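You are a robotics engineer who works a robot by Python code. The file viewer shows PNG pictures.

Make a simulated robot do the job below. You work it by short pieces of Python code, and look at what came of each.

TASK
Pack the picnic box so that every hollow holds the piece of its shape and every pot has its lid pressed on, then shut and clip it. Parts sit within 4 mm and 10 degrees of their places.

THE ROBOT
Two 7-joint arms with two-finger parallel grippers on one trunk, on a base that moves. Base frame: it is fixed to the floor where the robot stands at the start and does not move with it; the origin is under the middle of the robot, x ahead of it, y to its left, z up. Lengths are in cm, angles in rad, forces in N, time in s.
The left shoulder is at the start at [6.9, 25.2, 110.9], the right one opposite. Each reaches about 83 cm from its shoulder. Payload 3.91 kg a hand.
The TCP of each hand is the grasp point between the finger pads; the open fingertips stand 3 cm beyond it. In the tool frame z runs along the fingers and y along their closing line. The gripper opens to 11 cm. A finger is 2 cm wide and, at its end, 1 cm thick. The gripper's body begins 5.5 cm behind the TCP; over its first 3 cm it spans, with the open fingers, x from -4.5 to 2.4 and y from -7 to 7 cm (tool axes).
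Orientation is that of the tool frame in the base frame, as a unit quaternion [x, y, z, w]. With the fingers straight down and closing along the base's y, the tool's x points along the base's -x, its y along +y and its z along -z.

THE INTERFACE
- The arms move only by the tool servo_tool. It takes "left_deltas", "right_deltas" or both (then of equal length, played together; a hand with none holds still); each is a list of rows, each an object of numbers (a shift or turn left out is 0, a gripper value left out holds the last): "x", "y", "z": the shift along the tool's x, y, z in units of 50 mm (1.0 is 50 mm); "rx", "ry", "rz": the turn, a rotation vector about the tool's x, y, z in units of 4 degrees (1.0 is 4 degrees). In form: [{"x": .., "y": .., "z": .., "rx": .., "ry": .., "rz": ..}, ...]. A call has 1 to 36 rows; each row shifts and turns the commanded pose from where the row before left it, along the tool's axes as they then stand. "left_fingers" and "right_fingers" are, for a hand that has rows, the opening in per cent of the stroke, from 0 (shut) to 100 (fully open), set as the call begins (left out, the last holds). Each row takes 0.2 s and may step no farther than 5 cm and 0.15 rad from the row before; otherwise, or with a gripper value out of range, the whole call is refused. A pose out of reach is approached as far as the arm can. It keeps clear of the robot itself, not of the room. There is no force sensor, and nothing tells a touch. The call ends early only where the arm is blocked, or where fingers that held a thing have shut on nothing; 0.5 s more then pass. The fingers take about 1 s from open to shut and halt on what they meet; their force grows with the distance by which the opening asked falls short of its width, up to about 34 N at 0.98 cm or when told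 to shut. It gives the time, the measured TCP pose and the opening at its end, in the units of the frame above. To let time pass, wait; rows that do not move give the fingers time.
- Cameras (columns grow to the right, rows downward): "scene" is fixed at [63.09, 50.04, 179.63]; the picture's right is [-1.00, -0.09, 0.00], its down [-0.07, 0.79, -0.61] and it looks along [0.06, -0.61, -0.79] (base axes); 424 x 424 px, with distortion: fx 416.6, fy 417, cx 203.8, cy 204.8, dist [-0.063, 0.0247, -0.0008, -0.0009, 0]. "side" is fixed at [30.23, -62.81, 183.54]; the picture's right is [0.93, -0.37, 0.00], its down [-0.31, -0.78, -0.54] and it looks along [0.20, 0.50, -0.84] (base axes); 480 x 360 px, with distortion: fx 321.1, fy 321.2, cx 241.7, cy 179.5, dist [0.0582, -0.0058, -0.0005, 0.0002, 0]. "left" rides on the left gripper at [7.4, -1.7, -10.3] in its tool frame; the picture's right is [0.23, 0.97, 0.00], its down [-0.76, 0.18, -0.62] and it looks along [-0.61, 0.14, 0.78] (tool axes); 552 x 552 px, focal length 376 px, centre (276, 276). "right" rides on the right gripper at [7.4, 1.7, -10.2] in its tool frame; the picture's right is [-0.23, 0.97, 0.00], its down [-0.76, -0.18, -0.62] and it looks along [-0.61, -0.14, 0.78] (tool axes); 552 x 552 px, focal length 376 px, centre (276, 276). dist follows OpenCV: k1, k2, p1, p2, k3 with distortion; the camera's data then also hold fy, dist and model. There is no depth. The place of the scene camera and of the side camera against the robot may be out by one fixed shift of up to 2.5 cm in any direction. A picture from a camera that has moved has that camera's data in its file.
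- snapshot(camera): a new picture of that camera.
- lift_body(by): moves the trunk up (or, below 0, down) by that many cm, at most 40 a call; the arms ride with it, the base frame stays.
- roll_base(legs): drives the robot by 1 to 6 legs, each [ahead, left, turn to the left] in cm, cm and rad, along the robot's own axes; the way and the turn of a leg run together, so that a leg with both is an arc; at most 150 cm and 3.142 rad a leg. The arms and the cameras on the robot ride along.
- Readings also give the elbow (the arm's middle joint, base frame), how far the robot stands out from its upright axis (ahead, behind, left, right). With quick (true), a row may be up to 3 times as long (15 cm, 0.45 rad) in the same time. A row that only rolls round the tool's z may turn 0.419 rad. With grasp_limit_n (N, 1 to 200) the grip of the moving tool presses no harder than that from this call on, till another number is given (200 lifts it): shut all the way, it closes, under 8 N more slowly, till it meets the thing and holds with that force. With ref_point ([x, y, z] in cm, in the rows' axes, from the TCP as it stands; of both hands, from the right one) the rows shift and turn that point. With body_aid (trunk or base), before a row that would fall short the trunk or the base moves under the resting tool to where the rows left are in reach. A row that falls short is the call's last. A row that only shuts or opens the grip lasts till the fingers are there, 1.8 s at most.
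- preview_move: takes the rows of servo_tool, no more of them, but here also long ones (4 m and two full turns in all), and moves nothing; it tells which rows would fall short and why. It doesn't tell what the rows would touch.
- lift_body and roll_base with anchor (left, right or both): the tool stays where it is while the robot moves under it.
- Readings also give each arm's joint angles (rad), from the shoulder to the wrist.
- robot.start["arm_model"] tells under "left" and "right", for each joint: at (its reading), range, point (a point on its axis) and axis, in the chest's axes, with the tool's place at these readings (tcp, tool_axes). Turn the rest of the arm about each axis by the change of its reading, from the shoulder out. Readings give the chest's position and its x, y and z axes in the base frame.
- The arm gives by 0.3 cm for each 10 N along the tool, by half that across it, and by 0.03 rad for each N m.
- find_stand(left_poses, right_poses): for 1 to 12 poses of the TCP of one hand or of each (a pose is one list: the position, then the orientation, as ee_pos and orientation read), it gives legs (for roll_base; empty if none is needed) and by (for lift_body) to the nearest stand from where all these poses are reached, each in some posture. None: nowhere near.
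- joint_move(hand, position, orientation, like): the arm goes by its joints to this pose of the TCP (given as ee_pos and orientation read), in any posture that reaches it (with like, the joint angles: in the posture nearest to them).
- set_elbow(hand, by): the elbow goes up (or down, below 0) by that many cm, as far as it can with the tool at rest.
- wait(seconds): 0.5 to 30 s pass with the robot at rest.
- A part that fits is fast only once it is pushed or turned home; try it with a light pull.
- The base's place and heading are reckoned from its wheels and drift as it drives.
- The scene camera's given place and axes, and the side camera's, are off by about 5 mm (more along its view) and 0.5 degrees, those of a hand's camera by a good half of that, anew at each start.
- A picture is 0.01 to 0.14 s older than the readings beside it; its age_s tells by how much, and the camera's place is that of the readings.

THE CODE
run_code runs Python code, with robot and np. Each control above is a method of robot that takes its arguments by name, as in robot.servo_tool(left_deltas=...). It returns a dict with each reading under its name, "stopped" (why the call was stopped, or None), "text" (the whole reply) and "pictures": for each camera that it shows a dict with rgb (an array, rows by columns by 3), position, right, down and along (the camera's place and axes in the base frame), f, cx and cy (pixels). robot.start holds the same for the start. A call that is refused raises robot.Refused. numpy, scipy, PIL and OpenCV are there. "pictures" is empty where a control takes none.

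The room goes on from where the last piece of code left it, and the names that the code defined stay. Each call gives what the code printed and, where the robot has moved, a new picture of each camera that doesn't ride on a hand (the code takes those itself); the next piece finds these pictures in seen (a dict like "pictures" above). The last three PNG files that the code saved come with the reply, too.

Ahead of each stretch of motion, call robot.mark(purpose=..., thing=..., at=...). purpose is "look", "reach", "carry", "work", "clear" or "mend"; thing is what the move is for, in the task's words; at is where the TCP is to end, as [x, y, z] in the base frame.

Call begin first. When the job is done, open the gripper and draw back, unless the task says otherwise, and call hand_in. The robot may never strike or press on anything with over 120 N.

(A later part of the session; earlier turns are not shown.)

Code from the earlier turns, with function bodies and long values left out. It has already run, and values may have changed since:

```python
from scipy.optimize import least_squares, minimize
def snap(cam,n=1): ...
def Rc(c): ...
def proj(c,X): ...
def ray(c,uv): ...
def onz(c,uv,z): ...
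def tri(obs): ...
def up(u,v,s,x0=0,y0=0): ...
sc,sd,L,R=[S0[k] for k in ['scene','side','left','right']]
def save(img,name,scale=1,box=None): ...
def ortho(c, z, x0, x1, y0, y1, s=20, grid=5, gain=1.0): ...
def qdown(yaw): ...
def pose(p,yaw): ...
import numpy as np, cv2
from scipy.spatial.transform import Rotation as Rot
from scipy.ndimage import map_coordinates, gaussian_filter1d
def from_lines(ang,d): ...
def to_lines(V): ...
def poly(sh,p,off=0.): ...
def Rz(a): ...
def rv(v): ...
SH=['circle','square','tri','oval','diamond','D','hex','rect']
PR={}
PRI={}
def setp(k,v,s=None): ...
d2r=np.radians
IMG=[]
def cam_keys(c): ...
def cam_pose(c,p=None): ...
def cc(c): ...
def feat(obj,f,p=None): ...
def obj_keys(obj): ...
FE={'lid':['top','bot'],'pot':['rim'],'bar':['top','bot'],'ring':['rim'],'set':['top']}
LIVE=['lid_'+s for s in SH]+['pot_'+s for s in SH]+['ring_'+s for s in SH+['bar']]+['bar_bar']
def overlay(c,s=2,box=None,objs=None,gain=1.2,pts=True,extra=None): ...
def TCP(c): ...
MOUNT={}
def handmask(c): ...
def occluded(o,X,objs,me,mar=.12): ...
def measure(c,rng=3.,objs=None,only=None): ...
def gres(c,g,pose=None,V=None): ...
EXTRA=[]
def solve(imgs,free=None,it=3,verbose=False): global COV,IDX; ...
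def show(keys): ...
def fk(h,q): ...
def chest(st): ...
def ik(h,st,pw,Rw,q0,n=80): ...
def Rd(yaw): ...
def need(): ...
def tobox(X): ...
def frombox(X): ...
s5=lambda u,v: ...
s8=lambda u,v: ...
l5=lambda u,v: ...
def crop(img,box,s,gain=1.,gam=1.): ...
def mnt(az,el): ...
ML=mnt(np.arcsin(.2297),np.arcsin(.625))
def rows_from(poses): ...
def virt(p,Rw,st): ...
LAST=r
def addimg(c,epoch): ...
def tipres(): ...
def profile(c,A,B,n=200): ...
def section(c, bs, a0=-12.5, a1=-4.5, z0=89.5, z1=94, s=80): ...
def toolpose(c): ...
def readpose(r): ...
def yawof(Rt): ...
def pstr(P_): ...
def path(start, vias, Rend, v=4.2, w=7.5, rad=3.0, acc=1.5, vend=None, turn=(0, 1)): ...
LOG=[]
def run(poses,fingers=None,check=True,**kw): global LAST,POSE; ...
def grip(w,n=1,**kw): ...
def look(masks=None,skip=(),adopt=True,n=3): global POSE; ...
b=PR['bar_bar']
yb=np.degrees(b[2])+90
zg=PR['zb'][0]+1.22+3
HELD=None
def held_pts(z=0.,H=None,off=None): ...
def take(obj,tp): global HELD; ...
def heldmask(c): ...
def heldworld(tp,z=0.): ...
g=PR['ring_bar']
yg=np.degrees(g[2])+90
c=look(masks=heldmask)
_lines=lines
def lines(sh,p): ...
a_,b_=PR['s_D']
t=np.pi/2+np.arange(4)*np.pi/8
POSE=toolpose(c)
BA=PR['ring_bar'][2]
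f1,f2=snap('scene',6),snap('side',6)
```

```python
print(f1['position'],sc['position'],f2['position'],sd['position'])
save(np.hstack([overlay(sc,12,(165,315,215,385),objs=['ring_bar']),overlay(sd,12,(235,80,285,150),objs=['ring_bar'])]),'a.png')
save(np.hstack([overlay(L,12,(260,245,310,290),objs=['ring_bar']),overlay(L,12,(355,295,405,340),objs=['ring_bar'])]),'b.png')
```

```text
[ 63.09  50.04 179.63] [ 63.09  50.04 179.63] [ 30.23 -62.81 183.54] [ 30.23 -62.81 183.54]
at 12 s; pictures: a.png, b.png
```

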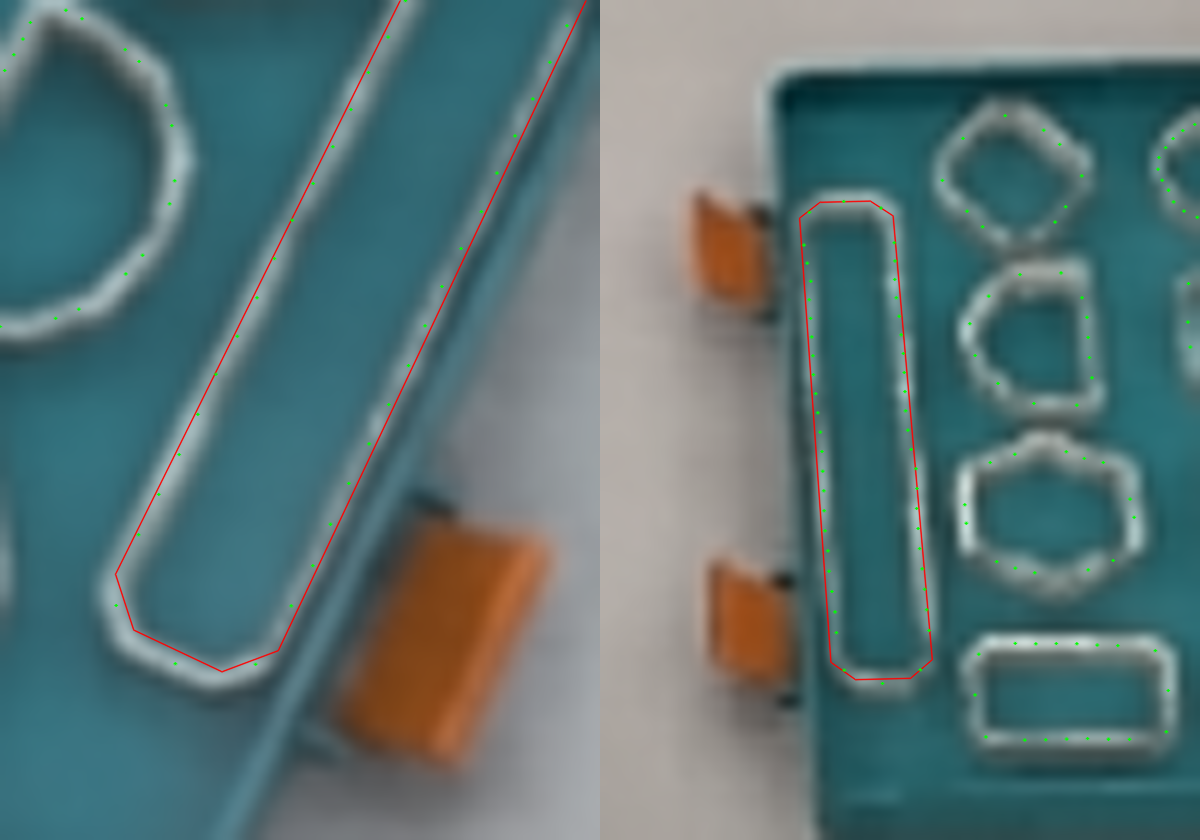

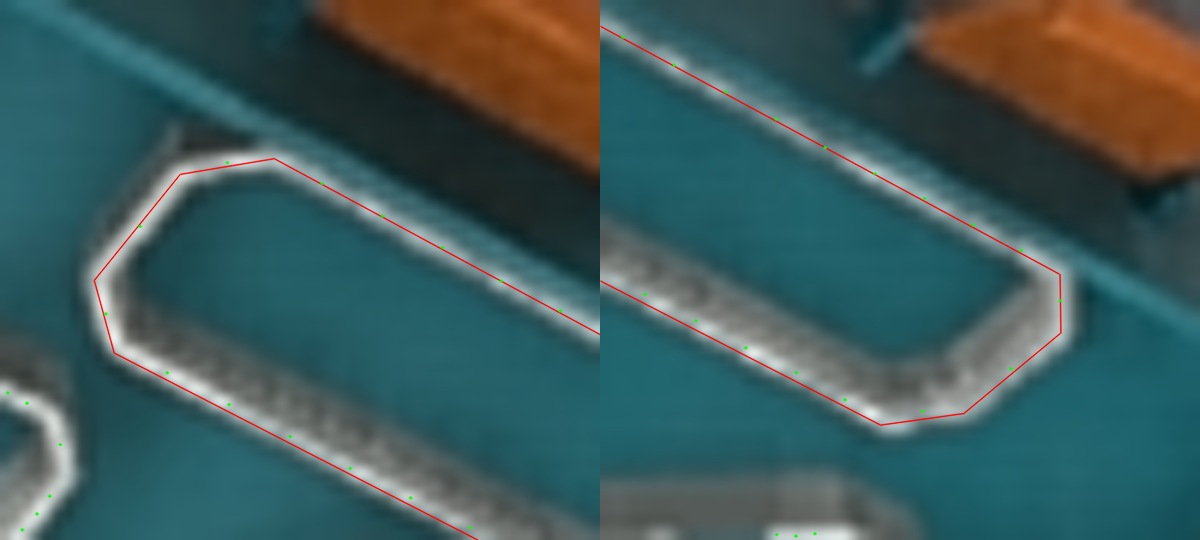

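```python
BC=frombox([-.1,.18,0]); g=frombox([-7.66,0,95.75]); print(BC,g)
run(path(POSE,[g+[0,0,1.2],g],Rd(np.degrees(BA)+90),rad=1,v=1.2,vend=.4))
c=look(masks=heldmask,adopt=False)
save(overlay(c,2,(0,0,552,390),extra=[heldworld(toolpose(c))]),'b.png')
def fixed(n=4):
    o=[snap('scene',n),snap('side',n)]
    for f in o: f['epoch']=0; f['R0']=Rc(f); f['id']=-1
    return o
f1,f2=fixed()
save(np.hstack([overlay(f1,12,(165,315,215,385),objs=[]),overlay(f2,12,(235,80,285,150),objs=[])]),'a.png')
```

```text
[74.67791195 12.35656238  0.        ] [67.4755393  14.96451716 95.75      ]
rows 4 t 13.4 stop None w 2.33 | aim [67.48 14.96 95.75] yaw 70.09 tilt [0. 0.] | read-aim [-0.12 -0.1   0.07] [-0.19 -0.13  0.27]
img 8 seen [67.38 14.98 95.78] yaw 70.15 tilt [ 0.14 -0.35] | seen-aim [-0.1   0.01  0.03] [-0.35 -0.14  0.05] res 0.09 n 139
at 13 s; pictures: scene, side, b.png, a.png
```

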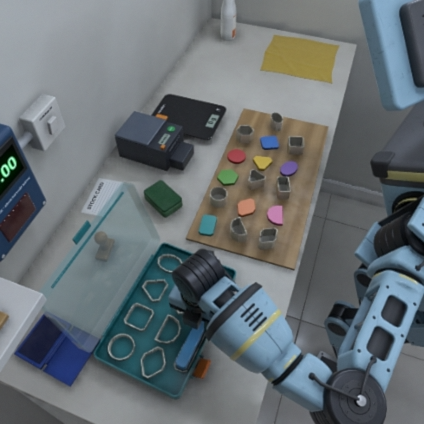

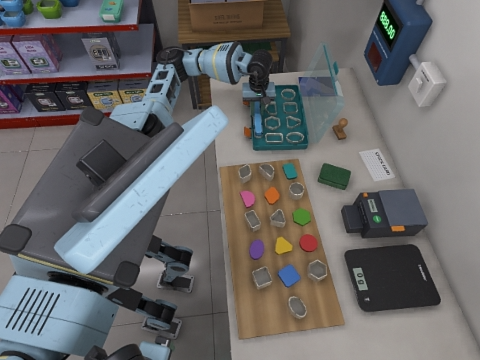

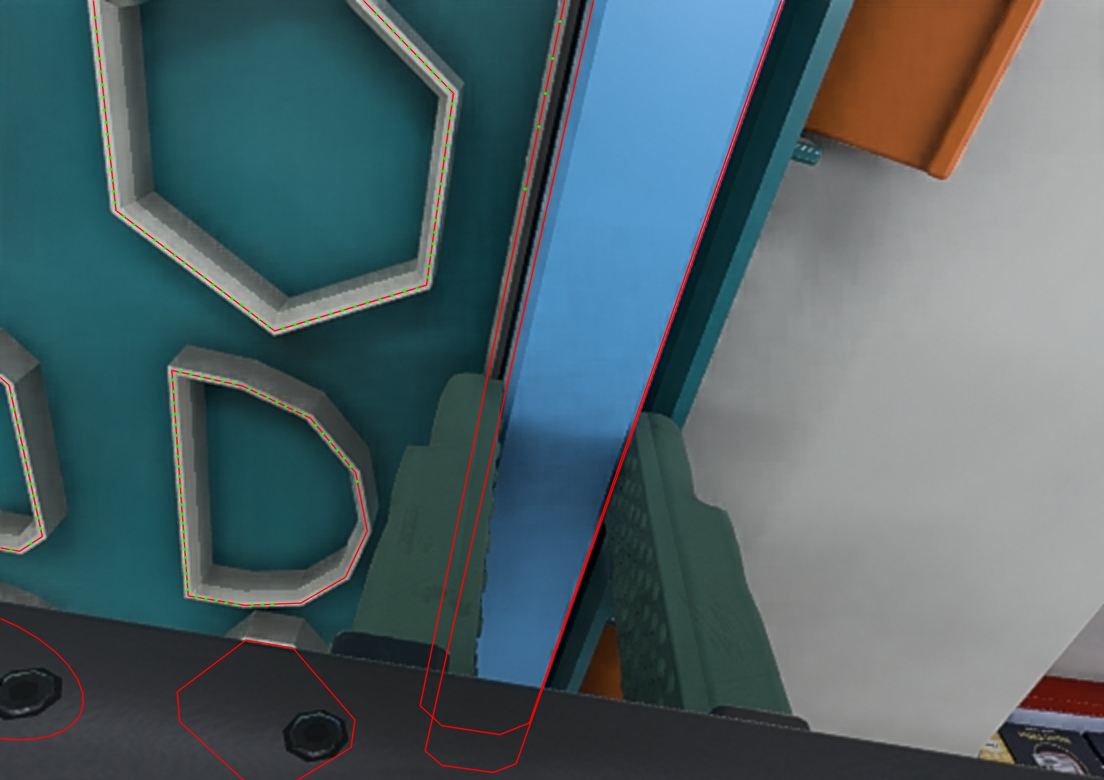

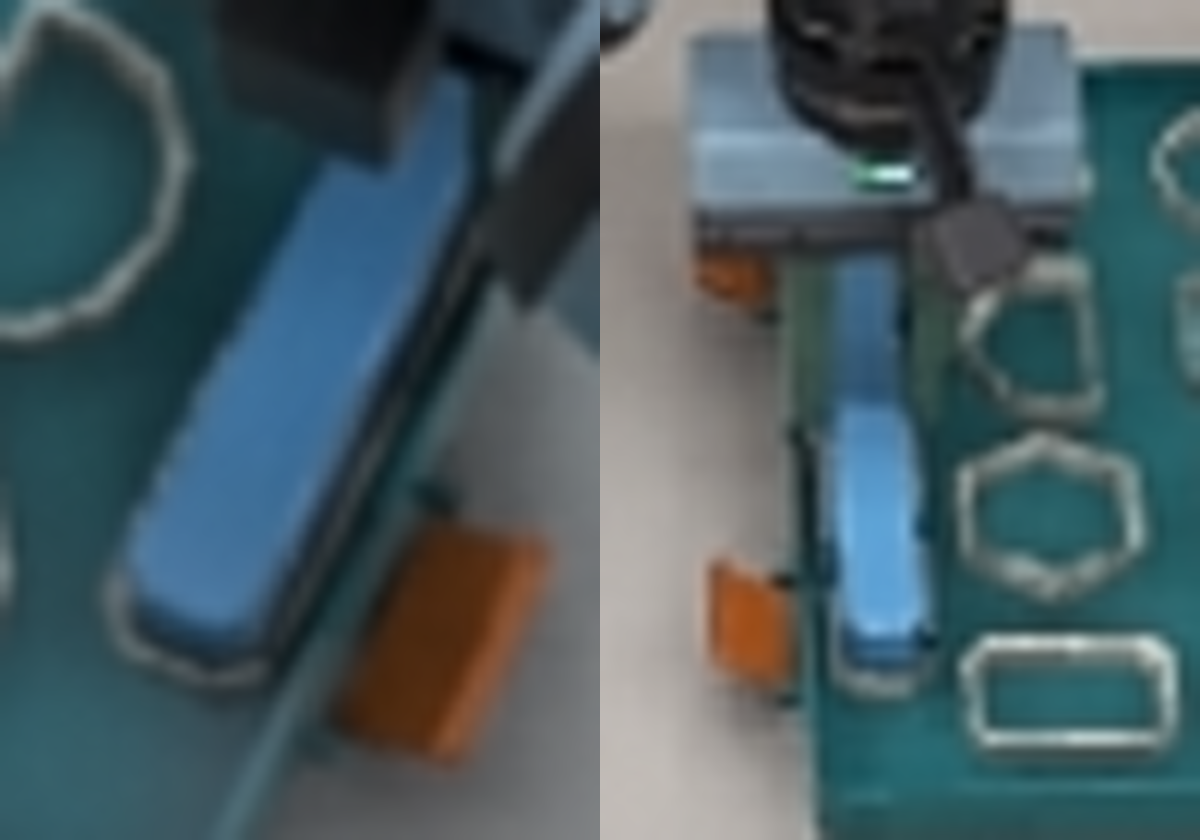

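```python
robot.mark(purpose='clear',thing='blue bar',at=[float(x) for x in POSE[0]])
grip(3.4)
setp('set_bar',[*frombox([-7.68,0,0])[:2],BA,92.8],[.5,.5,.05,1]); LIVE.append('set_bar'); LIVE.remove('ring_bar')
c=look(adopt=False); show(['set_bar','zr'])
save(overlay(c,2,(0,0,552,390)),'b.png')
# dead reckoning against readings
def T4(P_): T=np.eye(4); T[:3,:3]=P_[1]; T[:3,3]=P_[0]; return T
def dead():
    D=np.eye(4); o=[]
    for poses,r in LOG: D=D@np.linalg.inv(T4(poses[0]))@T4(poses[-1]); o.append(D)
    return o
Ds=dead(); T0=T4(LOG[0][0][0])
def f(x):
    T=T4((x[:3],rv(x[3:]))); e=[]
    for D,(p_,r) in zip(Ds,LOG):
        W=T0@T@D; rp=readpose(r); e.append(np.r_[rp[0]-W[:3,3],np.degrees(Rot.from_matrix(rp[1]@W[:3,:3].T).as_rotvec())*.5])
    return np.array(e)
x=least_squares(lambda x:f(x).ravel(),np.zeros(6)).x; print((f(x)*[1,1,1,2,2,2]).round(2))
```

```text
rows 1 t 14.0 stop None w 3.43 | aim [67.48 14.96 95.75] yaw 70.09 tilt [0. 0.] | read-aim [-0.13 -0.1   0.08] [-0.19 -0.13  0.27]
img 9 seen [67.34 14.98 95.82] yaw 70.16 tilt [ 0.17 -0.34] | seen-aim [-0.13  0.02  0.07] [-0.34 -0.17  0.07] res 0.08 n 140
set_bar [ 67.49  14.96 -20.74  93.24] +- [0.18 0.47 0.25 0.13]
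zr [92.03] +- [0.1]
[[ 0.09 -0.03 -0.06  0.13  0.02  0.08]
 [-0.03  0.09 -0.04 -0.04 -0.22  0.02]
 [-0.04  0.09 -0.05 -0.16  0.13  0.02]
 [ 0.04  0.07  0.04  0.1   0.17 -0.12]
 [-0.03 -0.11  0.05 -0.23  0.06  0.11]
 [-0.04 -0.11  0.06 -0.23  0.06  0.11]]
at 14 s; pictures: scene, side, b.png
```

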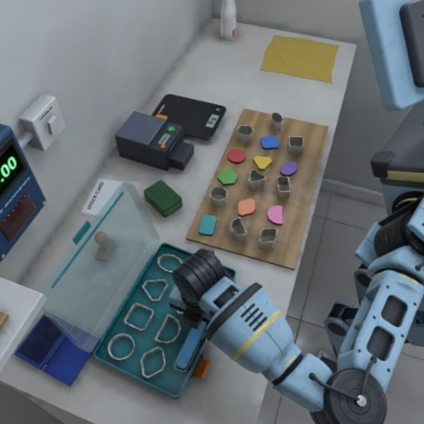

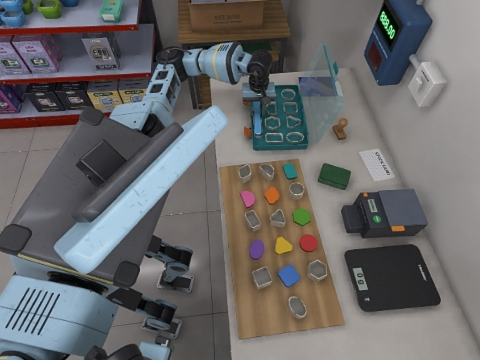

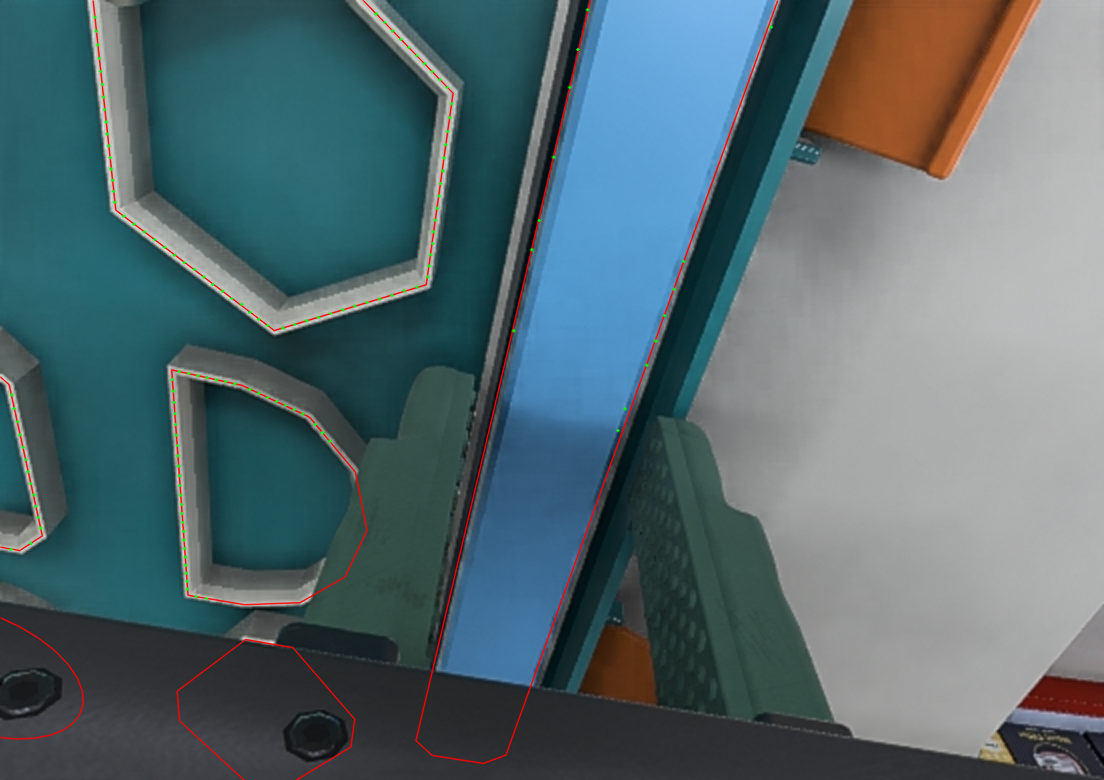

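```python
c['obs']=[g for g in c['obs'] if g['obj']!='set_bar']; c['skip']=['set_bar']; PR['set_bar'][:]=PRI['set_bar'][0]
SEG={}
def newseg():
    global CURSEG
    CURSEG='dr%d'%len(SEG); SEG[CURSEG]=(T4(POSE),np.linalg.inv(dead()[-1])); setp(CURSEG,np.zeros(6),[.5]*3+[.02]*3)
def drpose(seg,D):
    W=SEG[seg][0]@T4((PR[seg][:3],rv(PR[seg][3:])))@SEG[seg][1]@D; return W[:3,3],W[:3,:3]
def tie(c,D):
    seg=CURSEG; c['D']=D; c['seg']=seg
    def fn():
        a=toolpose(c); b=drpose(seg,D); return np.r_[(a[0]-b[0])/.04,Rot.from_matrix(a[1]@b[1].T).as_rotvec()/.0015]
    c['tie']=fn; EXTRA.append(([seg,'cam_left','img%d'%c['id']],fn))
newseg()
for cid,D in zip((4,5,6,7,8,9),[np.eye(4),Ds[0],Ds[2],Ds[3],Ds[4],Ds[5]]): tie(IMG[cid],D)
solve(IMG,it=3)
for k in IMG[4:]: print(k['id'],(k['tie']()*[.04,.04,.04,.086,.086,.086]).round(2))
show(['cam_left','zb','zr','hp','hl'])
def look(masks=None,skip=(),free=True,n=3,coarse=6):
    global POSE,SEEN
    c=snap('left',n); c['w']=LAST['left_grip_width']; c['skip']=list(skip); c['read']=readpose(LAST); c['aim']=POSE; addimg(c,1)
    if masks: c['masks']=masks(c) if callable(masks) else masks
    me='img%d'%c['id']; c['obs']=[]
    if free: tie(c,dead()[-1]); solve([c],free=lambda k:k==me)
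    for rng,cv_ in((coarse,3),(4,2),(3,1)):
        measure(c,rng); solve.c=cv_; solve([c],free=lambda k:k==me or k.split('_')[0]=='set' and k in FRESH)
    for i in range(2):
        measure(c,2.5); solve.c=.7; solve(IMG,it=2)
    SEEN=tp=toolpose(c); POSE=drpose(CURSEG,dead()[-1])
    print('img',c['id'],'seen',pstr(tp),'| seen-aim',(tp[0]-c['aim'][0]).round(2),'seen-cmd',(tp[0]-POSE[0]).round(2),np.degrees(Rot.from_matrix(tp[1]@POSE[1].T).as_rotvec()).round(2),'res %.2f'%c['rms'],'n',sum(len(g['k']) for g in c['obs']))
    return c
FRESH=set()
POSE=drpose(CURSEG,dead()[-1]); print(pstr(POSE))
def fl(x): return [round(float(v),2) for v in x]
def plan(s,y):
    a,b,c_=[PR[k+s][:2] for k in('lid_','pot_','ring_')]
    W=[([*POSE[0][:2],101],yawof(POSE[1])),([*a,101],y[0]),([*a,93.7],y[0]),([*a,99],y[0]),([*b,99],y[1]),([*b,95.5],y[1]),([*b,102],y[1]),([*c_,102],y[2]),([*c_,96.5],y[2])]
    print(s,y,robot.preview_move(left_deltas=rows_from([POSE]+[(np.array(p),Rd(yy)) for p,yy in W]))['text'])
plan('rect',(82,93.8,-19.9)); plan('rect',(-8,3.8,70.1))
```

```text
4 [ 0.06  0.   -0.03  0.1   0.02 -0.02]
5 [-0.03 -0.02  0.    0.03 -0.09 -0.08]
6 [-0.   -0.03 -0.02 -0.06  0.01 -0.04]
7 [ 0.01  0.02  0.01  0.04  0.05 -0.06]
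8 [-0.02  0.01  0.01 -0.15 -0.01 -0.04]
9 [-0.03  0.01  0.03 -0.14 -0.03 -0.03]
cam_left [ 0.06  0.34 -0.19 -0.19 -0.14  0.35] +- [0.07 0.07 0.05 0.02 0.04 0.07]
zb [90.63] +- [0.09]
zr [92.02] +- [0.09]
hp [3.35] +- [0.03]
hl [0.8] +- [0.02]
[67.4  14.95 95.77] yaw 70.25 tilt [ 0.12 -0.04]
rect (82, 93.8, -19.9) every row is in reach
rect (-8, 3.8, 70.1) every row is in reach
at 14 s; pictures: scene, side
```

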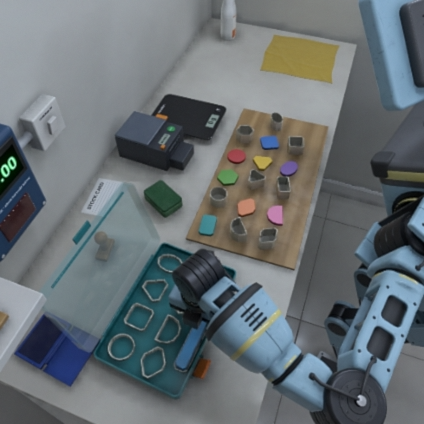

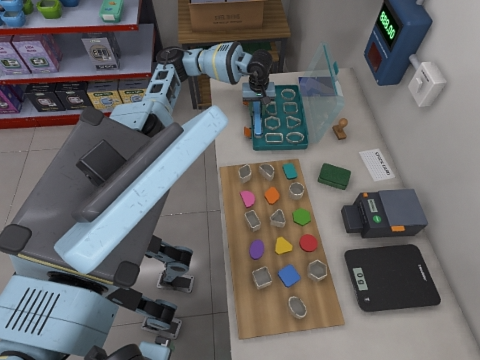

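```python
def width(sh,gam):
    V=poly(sh,PR['s_'+sh],PR['ol'][0]); d=np.array([-np.sin(d2r(gam)),np.cos(d2r(gam))]); s=V@d
    return s.max()-s.min(),d*(s.max()+s.min())/2
TIPGAP=.12
def grasp_pose(sh,gam):
    q=PR['lid_'+sh]; w,off=width(sh,gam)
    return np.r_[q[:2]+Rz(q[2])[:2,:2]@off,PR['zb'][0]+PR['ftip'][1]+TIPGAP],Rd(np.degrees(q[2])+gam),w
p,Rg,w=grasp_pose('rect',0)
robot.mark(purpose='reach',thing='teal rectangular lid',at=fl(p))
run(path(POSE,[[*POSE[0][:2],101],[*p[:2],101],[*p[:2],98]],Rg,rad=[4,3]),fingers=w+1.6)
c=look(skip=['set_bar'])
save(overlay(c,2,(0,0,552,390)),'b.png'); show(['lid_rect','pot_rect','zb','hl','hp','ol'])
f1,f2=fixed()
save(np.hstack([overlay(f1,8,(165,275,245,385),objs=['set_bar']),overlay(f2,8,(220,60,300,170),objs=['set_bar'])]),'a.png')
```

```text
rows 12 t 16.8 stop None w 5.33 | aim [ 68.05 -12.28  98.  ] yaw 82.11 tilt [-0.  0.] | read-aim [ 0.15 -0.21  0.07] [ 0.15 -0.17 -0.14]
img 10 seen [ 68.18 -12.31  97.96] yaw 81.97 tilt [-0.   -0.01] | seen-aim [ 0.13 -0.03 -0.04] seen-cmd [ 0.11 -0.03 -0.03] [-0.   -0.02 -0.13] res 0.13 n 188
lid_rect [ 67.96 -12.29  82.5 ] +- [0.04 0.04 0.23]
pot_rect [ 48.6  -25.27  93.93] +- [0.03 0.04 0.22]
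zb [90.73] +- [0.08]
hl [0.79] +- [0.01]
hp [3.3] +- [0.02]
ol [0.3] +- [0.]
at 17 s; pictures: scene, side, b.png, a.png
```

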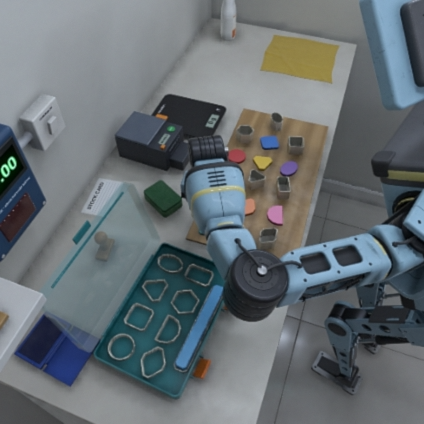

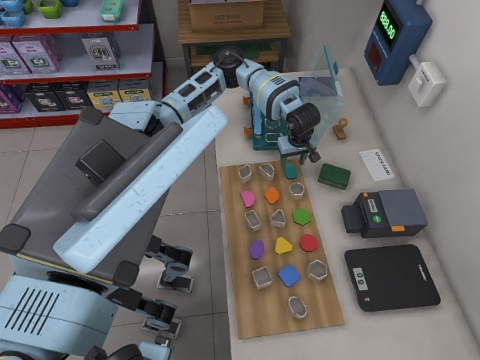

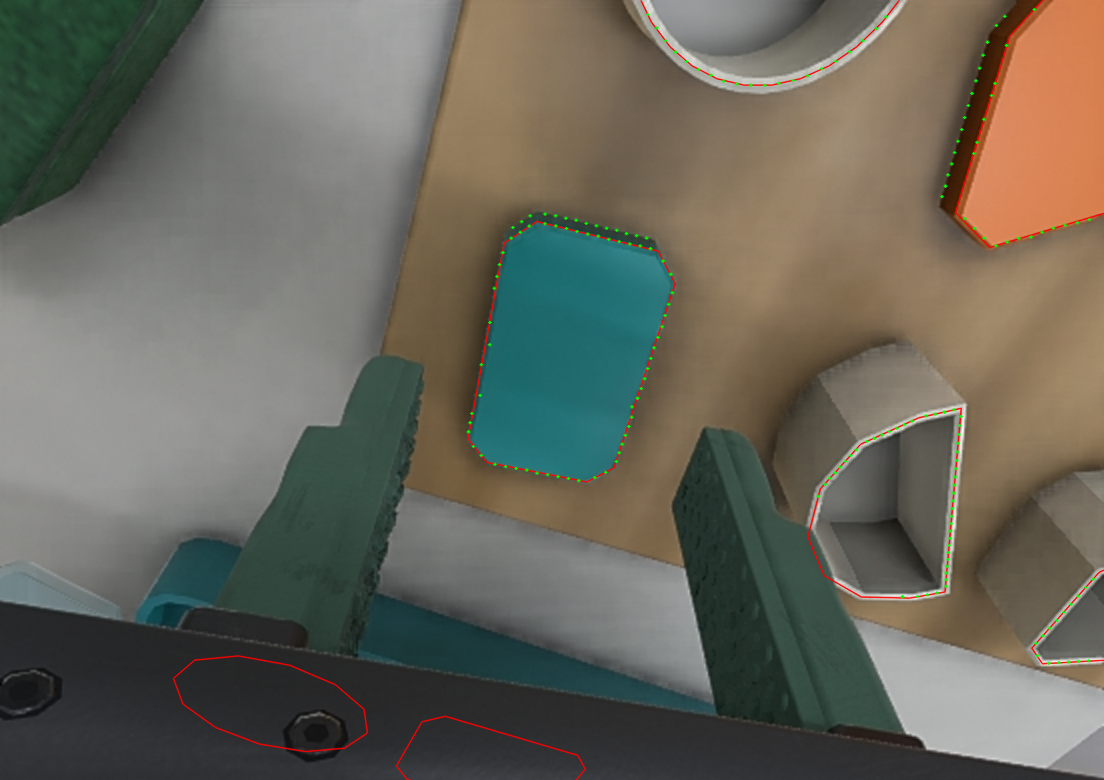

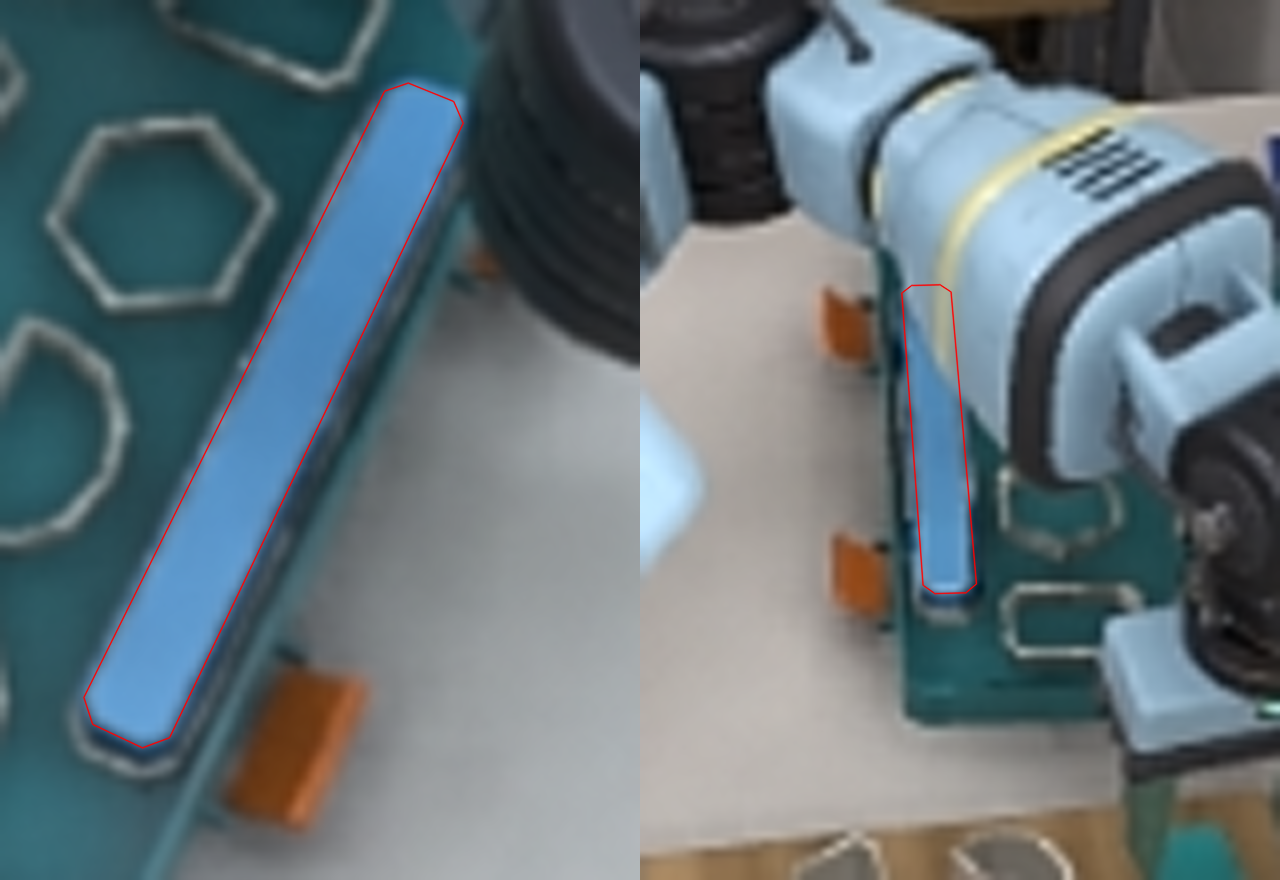

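```python
save(np.hstack([crop(c['rgb'],(220,95,350,250),6,1.6),crop(c['rgb'],(452,0,552,155),6,1.2)]),'a.png')
p,Rg,w=grasp_pose('rect',0); print(p)
run(path(SEEN,[p+[0,0,1.5],p],Rg,rad=1,vend=.6))
grip(0,grasp_limit_n=200)
c=look(skip=['set_bar','lid_rect'])
save(overlay(c,2,(0,0,552,390)),'b.png')
```

```text
[ 67.96185935 -12.29315977  93.85165437]
rows 5 t 18.1 stop None w 5.33 | aim [ 67.96 -12.29  93.85] yaw 82.50 tilt [-0. -0.] | read-aim [-0.09 -0.2  -0.02] [ 0.08 -0.09 -0.04]
rows 1 t 19.1 stop None w 3.7 | aim [ 67.96 -12.29  93.85] yaw 82.50 tilt [-0. -0.] | read-aim [-0.09 -0.21 -0.02] [ 0.08 -0.09 -0.04]
img 11 seen [ 67.86 -12.36  93.87] yaw 82.50 tilt [-0.01 -0.04] | seen-aim [-0.11 -0.06  0.02] seen-cmd [-0.   -0.06 -0.02] [-0.03 -0.   -0.09] res 0.13 n 105
at 19 s; pictures: scene, side, a.png, b.png
```

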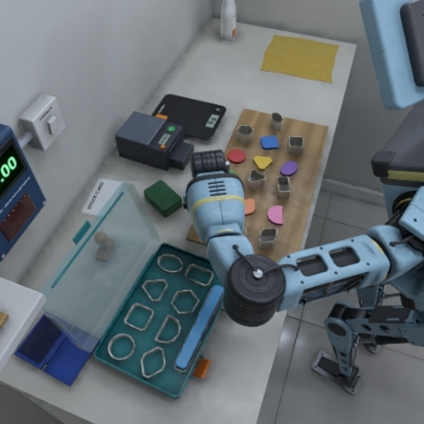

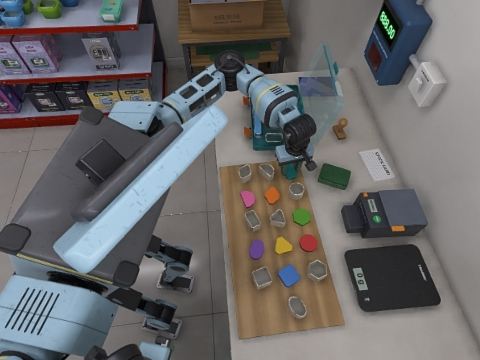

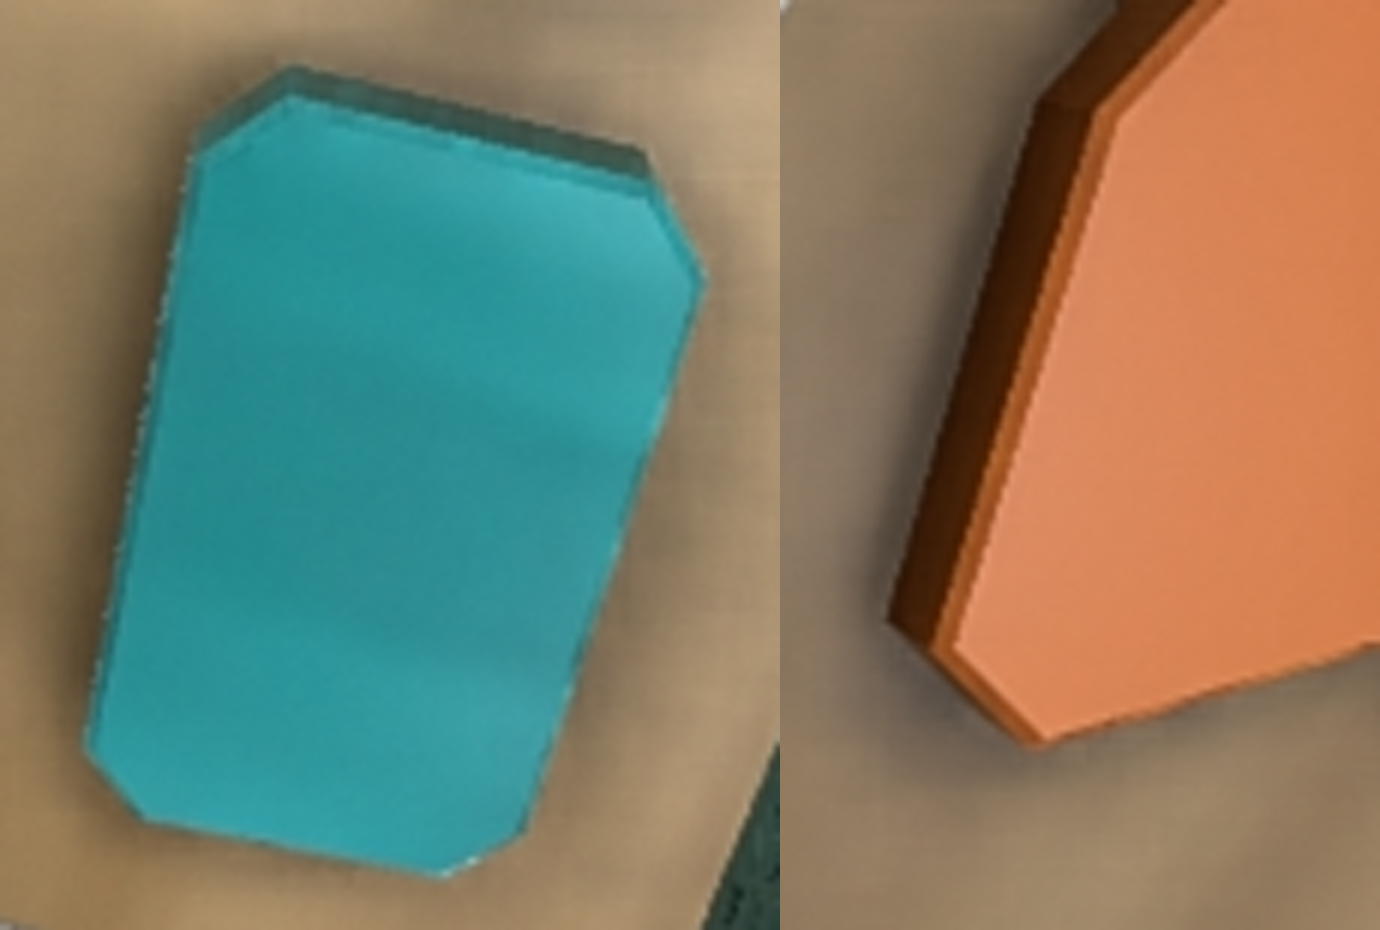

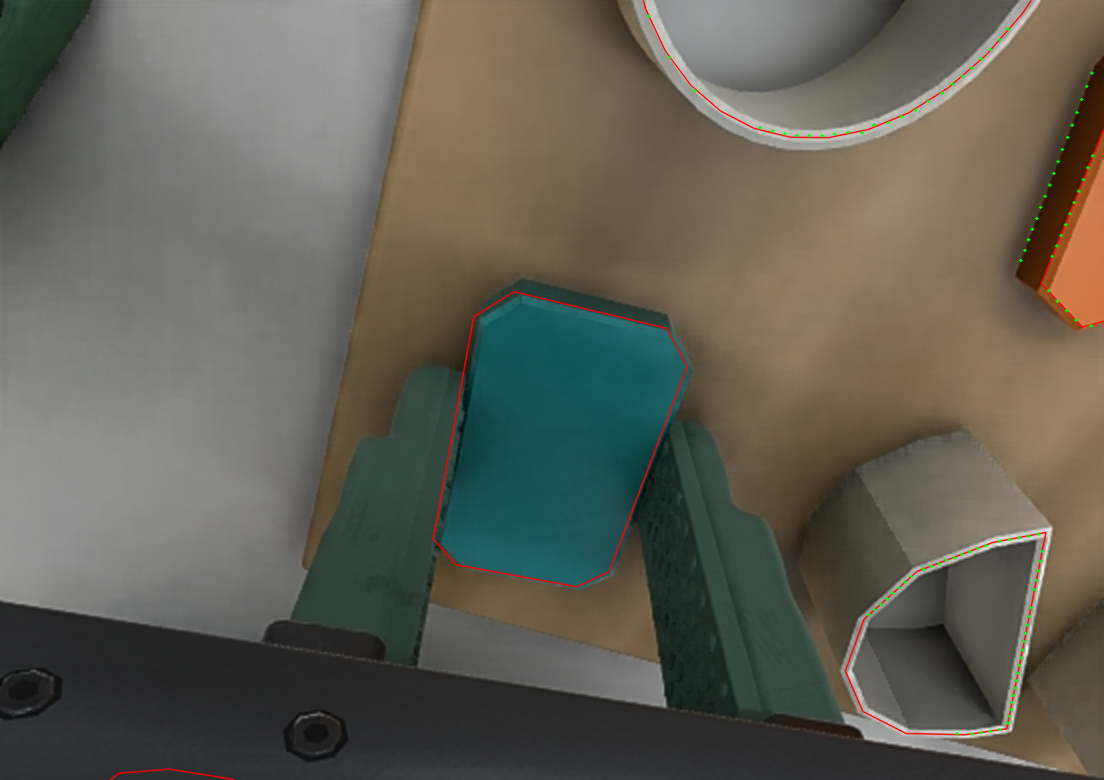

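```python
_feat=feat
def feat(obj,f,p=None):
    if obj.startswith('held'):
        q=PR[obj]; sh=obj.split('_')[1]; V=poly(sh,PR['s_'+sh],PR['ol'][0])
        return np.c_[V,np.full(len(V),0 if f=='top' else -PR['hl'][0])]@(rv([q[4],q[5],0])@Rz(q[2])).T+q[[0,1,3]]
    return _feat(obj,f,p)
_ok=obj_keys
def obj_keys(obj): return [obj] if obj.startswith('held') else _ok(obj)
FE['held']=['top','bot']
def fitheld(c,update=True,rngs=(6,4,2.5,2)):
    tp=toolpose(c); k='held_'+HELD['sh']; p=tp[0]+tp[1]@HELD['p']; Rw=tp[1]@HELD['R']; yaw=np.arctan2(Rw[1,0],Rw[0,0]); t=Rot.from_matrix(Rw@Rz(-yaw)).as_rotvec()
    setp(k,[p[0],p[1],yaw,p[2],t[0],t[1]],[.3,.3,.05,.2,.03,.03])
    d=dict(c); d['masks']=[]; d['objs']=[k]; d['skip']=[]
    for rng in rngs:
        measure(d,rng); solve.c=rng/3; solve([d],free=lambda x:x==k)
    q=PR[k]; hp_=tp[1].T@(q[[0,1,3]]-tp[0]); hR=tp[1].T@rv([q[4],q[5],0])@Rz(q[2])
    print('held: world',q[[0,1,3]].round(2),'yaw %.1f'%np.degrees(q[2]),'tilt',np.degrees(q[4:]).round(1),'| in tool',hp_.round(2),'turned',np.degrees(Rot.from_matrix(hR@HELD['R'].T).as_rotvec()).round(1),'res %.2f'%d['rms'],'n',sum(len(g['k']) for g in d['obs']))
    if update: HELD['p'],HELD['R']=hp_,hR
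    c['held']=d; return d
def view(c,name,s=2,box=(0,0,552,390),gain=1.3):
    d=dict(c); ex=[]
    if 'held' in c: d['obs']=c['obs']+c['held']['obs']; ex=[feat(c['held']['objs'][0],'top')]
    save(overlay(d,s,box,objs=[o for o in c['objs'] if o not in c['skip']],extra=ex,gain=gain),name)
def place_pose(q,yaw_near,sym):
    # level tool pose that puts the held piece's centre at q[:2] with q's yaw (modulo symmetry)
    Rw=Rd(0)@HELD['R']; rel=np.degrees(np.arctan2(Rw[1,0],Rw[0,0])); y=np.degrees(q[2])-rel
    y=yaw_near if sym==0 else y+sym*np.round((yaw_near-y)/sym)
    return np.r_[q[:2]-(Rd(y)@HELD['p'])[:2],0],Rd(y)
SYM={'rect':180,'oval':180,'diamond':180,'square':90,'tri':120,'hex':60,'D':360,'circle':0}
take('lid_rect',SEEN); fitheld(c); HELD['zg']=SEEN[0][2]
p,Rg=place_pose(PR['pot_rect'],94,180); zt=HELD['zg']+PR['hp'][0]; print(p,zt)
robot.mark(purpose='carry',thing='teal rectangular lid',at=fl(p+[0,0,zt]))
run(path(POSE,[[*POSE[0][:2],101],p+[0,0,101],p+[0,0,zt+1.8]],Rg,rad=[3,2],turn=(.15,.9)))
c=look(masks=heldmask); fitheld(c); view(c,'a.png'); show(['pot_rect','zb','hp'])
```

```text
held: world [ 67.88 -12.28  91.56] yaw 82.3 tilt [-0.3  0.1] | in tool [-0.08 -0.01  2.31] turned [-0.   0.3  0.1] res 0.10 n 38
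[ 48.59817372 -25.36145163   0.        ] 97.17915556455759
rows 12 t 21.8 stop None w 3.7 | aim [ 48.6  -25.36  98.98] yaw 94.06 tilt [-0.  0.] | read-aim [ 0.02 -0.01 -0.06] [ 0.16  0.01 -0.01]
img 12 seen [ 48.64 -25.38  98.91] yaw 94.10 tilt [ 0.07 -0.03] | seen-aim [ 0.04 -0.02 -0.06] seen-cmd [ 0.03 -0.02 -0.06] [-0.03 -0.05  0.04] res 0.15 n 207
held: world [ 48.63 -25.3   96.78] yaw 93.5 tilt [-3.2 -1.1] | in tool [-0.08  0.    2.13] turned [0.8 3.  0.4] res 0.21 n 34
pot_rect [ 48.61 -25.29  93.86] +- [nan nan nan]
zb [90.77] +- [nan]
hp [3.3] +- [nan]
at 22 s; pictures: scene, side, a.png
```

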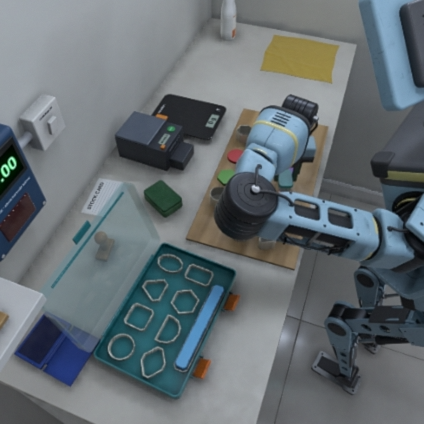

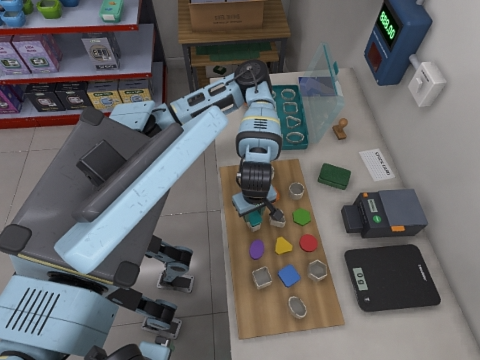

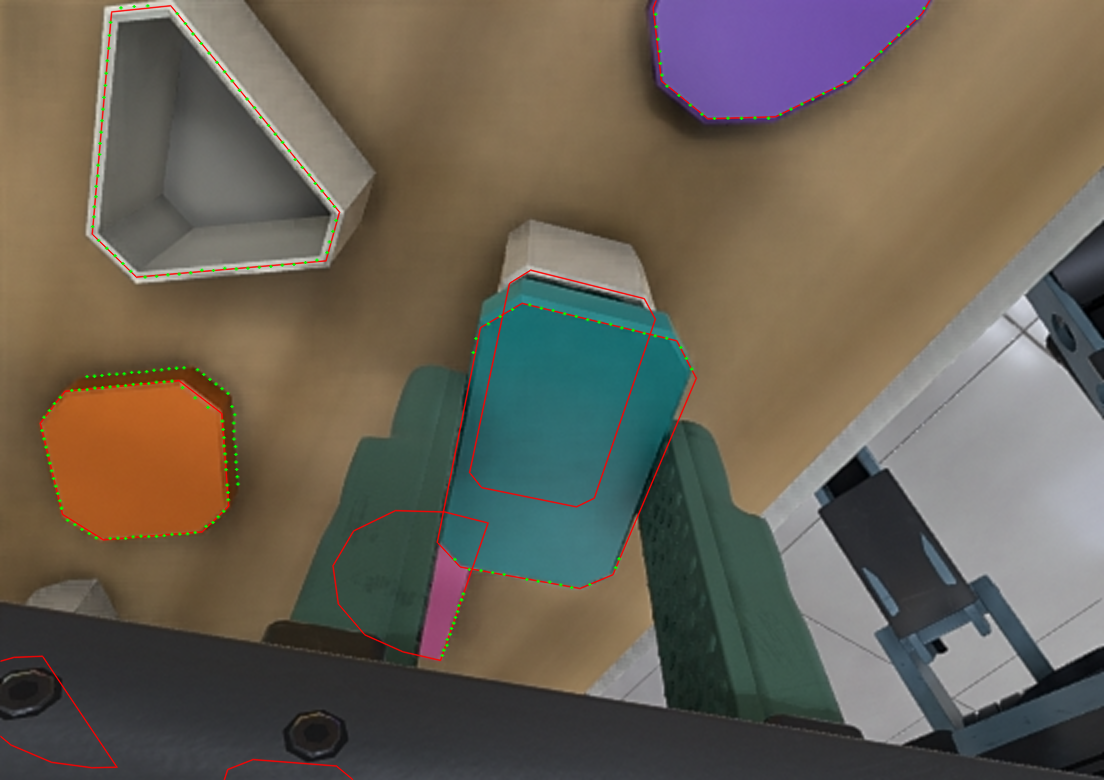

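```python
def measure_sil(d,k,rng):
    C=cc(d); o=C['position']; mask=handmask(d); rgb=d['rgb'].astype(np.float32); out=[]; ts=np.arange(-rng-3,rng+3.01,.25)
    chrom=lambda x:(x+6)/(x+6).sum(-1,keepdims=True)
    Vt=feat(k,'top'); u=np.round(proj(C,Vt.mean(0))).astype(int); col=chrom(rgb[u[1]-5:u[1]+6,u[0]-5:u[0]+6].mean((0,1)))
    for f in('top','bot'):
        V=feat(k,f); n=len(V); U_=[];K=[]
        for i in range(n):
            A,B=V[i],V[(i+1)%n]; nn=np.array([(B-A)[1],-(B-A)[0],0]); nn/=np.linalg.norm(nn)
            if (nn@(o-A)>0)!=(f=='bot'): continue
            a,b=proj(C,A),proj(C,B); l=np.linalg.norm(b-a); e=(b-a)/l; nr=np.array([e[1],-e[0]]); nr*=np.sign((proj(C,A+.01*nn)-a)@nr)
            m=max(1,int(l/4))
            for s in (np.arange(m)+.5)/m:
                uv=a+s*(b-a)
                if not(2<uv[0]<549 and 2<uv[1]<549) or mask[int(uv[1]+.5),int(uv[0]+.5)]: continue
                G=(uv+ts[:,None]*nr).astype(np.float32)[None]; pr=cv2.remap(rgb,G[...,0],G[...,1],cv2.INTER_LINEAR)[0]
                dc=np.linalg.norm(chrom(pr)-col,axis=1); g=gaussian_filter1d(dc,3,order=1)*4; g[np.abs(ts)>rng]=0; j=g.argmax()
                if g[j]<.02: continue
                gm=np.linalg.norm(gaussian_filter1d(pr,2,axis=0,order=1),axis=1); w=gm[max(0,j-5):j+6]**3; t=(ts[max(0,j-5):j+6]*w).sum()/w.sum()
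                U_.append(uv+t*nr); K.append(i)
        if len(K)>2: out.append(dict(obj=k,f=f,k=np.array(K),uv=np.array(U_),d=ray(d,np.array(U_))@d['R0'].T))
    d['obs']=out
def fitheld(c,update=True,rngs=(6,4,2.5,2),sig=(.3,.3,.05,.15,.02,.02)):
    tp=toolpose(c); k='held_'+HELD['sh']; p=tp[0]+tp[1]@HELD['p']; Rw=tp[1]@HELD['R']; yaw=np.arctan2(Rw[1,0],Rw[0,0]); t=Rot.from_matrix(Rw@Rz(-yaw)).as_rotvec()
    setp(k,[p[0],p[1],yaw,p[2],t[0],t[1]],sig)
    d=dict(c); d['masks']=[]; d['objs']=[k]; d['skip']=[]
    for rng in rngs:
        measure_sil(d,k,rng); solve.c=rng/3; solve([d],free=lambda x:x==k)
    q=PR[k]; hp_=tp[1].T@(q[[0,1,3]]-tp[0]); hR=tp[1].T@rv([q[4],q[5],0])@Rz(q[2])
    print('held: world',q[[0,1,3]].round(2),'yaw %.1f'%np.degrees(q[2]),'tilt',np.degrees(q[4:]).round(1),'| in tool',hp_.round(2),'turned',np.degrees(Rot.from_matrix(hR@HELD['R'].T).as_rotvec()).round(1),'res %.2f'%d['rms'],'n',sum(len(g['k']) for g in d['obs']))
    if update: HELD['p'],HELD['R']=hp_,hR
    c['held']=d; return d
LIVE.append('lid_rect'); tp=toolpose(IMG[11]); take('lid_rect',tp); HELD['zg']=tp[0][2]
fitheld(IMG[11],sig=(.3,.3,.05,.03,.003,.003)); fitheld(IMG[11],update=False); fitheld(c,update=False); view(c,'a.png',4,(180,90,400,320))
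p,Rg=place_pose(PR['pot_rect'],94,180); zt=HELD['zg']+PR['hp'][0]; print(p,yawof(Rg),zt,pstr(POSE),pstr(SEEN))
```

```text
held: world [ 67.88 -12.26  91.55] yaw 82.3 tilt [-0.1  0. ] | in tool [-0.09 -0.02  2.32] turned [-0.   0.1  0.2] res 0.08 n 60
held: world [ 67.88 -12.26  91.56] yaw 82.3 tilt [-0.2  0.2] | in tool [-0.09 -0.02  2.32] turned [-0.1  0.2 -0. ] res 0.08 n 60
held: world [ 48.66 -25.35  96.63] yaw 93.7 tilt [ 0.7 -0.2] | in tool [-0.02 -0.02  2.29] turned [ 0.2 -0.8  0.2] res 0.24 n 62
[ 48.59607829 -25.37940431   0.        ] 94.05043984300747 97.1745854635652 [ 48.61 -25.36  98.97] yaw 94.07 tilt [0.02 0.  ] [ 48.64 -25.38  98.91] yaw 94.10 tilt [ 0.07 -0.03]
at 22 s; pictures: a.png
```

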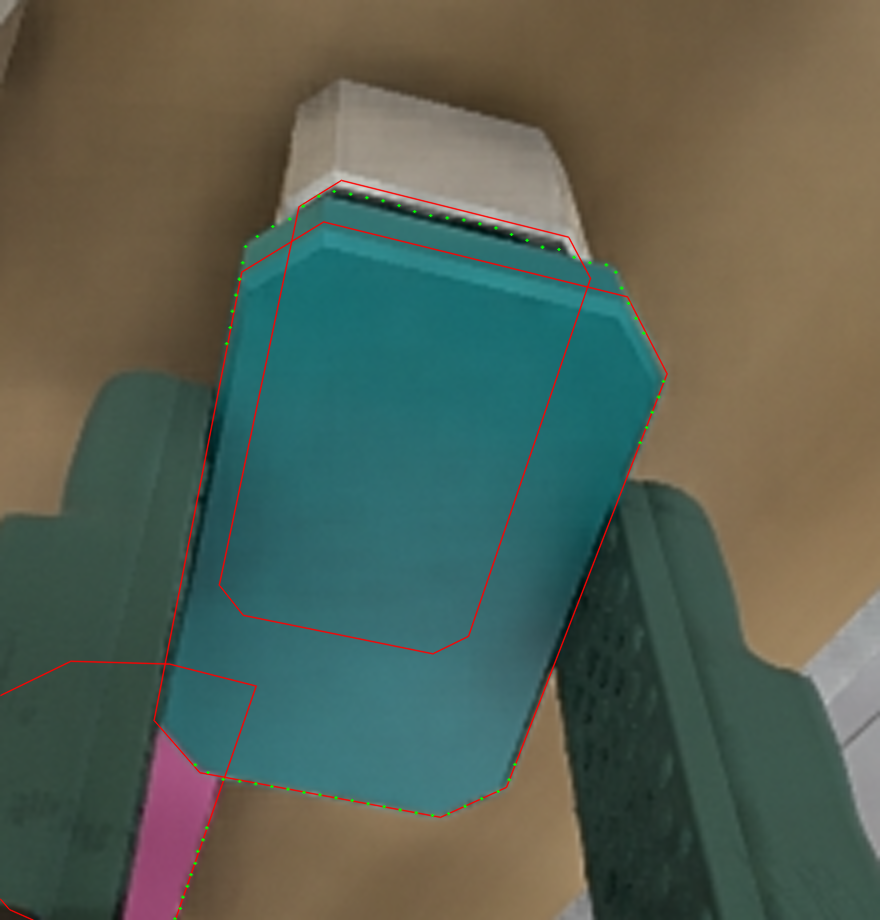

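```python
def press(p,Rg,zt,depth=1.3):
    st=(POSE[0]+.3*(SEEN[0]-POSE[0]),POSE[1])
    zs=[zt+.9,zt+.3,zt-.1,zt-.5,zt-(.5+depth)/2,zt-depth]
    if st[0][2]-zs[0]>1.3: zs=[(st[0][2]+zs[0])/2]+zs
    return run([st]+[(p+[0,0,z],Rg) for z in zs])
robot.mark(purpose='work',thing='teal rectangular lid',at=fl(p+[0,0,zt-.6]))
press(p,Rg,zt)
c=look(masks=heldmask,skip=['pot_rect'],free=False); fitheld(c,update=False); view(c,'a.png')
print('lid edge above board',PR['held_rect'][3]-PR['zb'][0],'sunk',PR['zb'][0]+PR['hp'][0]+PR['hl'][0]-PR['held_rect'][3])
```

```text
rows 6 t 23.2 stop None w 3.7 | aim [ 48.6  -25.38  95.87] yaw 94.05 tilt [0. 0.] | read-aim [ 0.05 -0.09  0.69] [ 0.01 -0.16 -0.08]
img 13 seen [ 48.63 -25.36  96.65] yaw 94.05 tilt [ 0.2  -0.18] | seen-aim [0.03 0.02 0.77] seen-cmd [0.06 0.01 0.76] [-0.18 -0.21  0.01] res 0.18 n 207
held: world [ 48.66 -25.31  94.39] yaw 93.9 tilt [-0.5 -0.8] | in tool [-0.06 -0.02  2.25] turned [ 0.6  0.4 -0. ] res 0.09 n 61
lid edge above board 3.611745033140096 sunk 0.47926027624173173
at 23 s; pictures: scene, side, a.png
```

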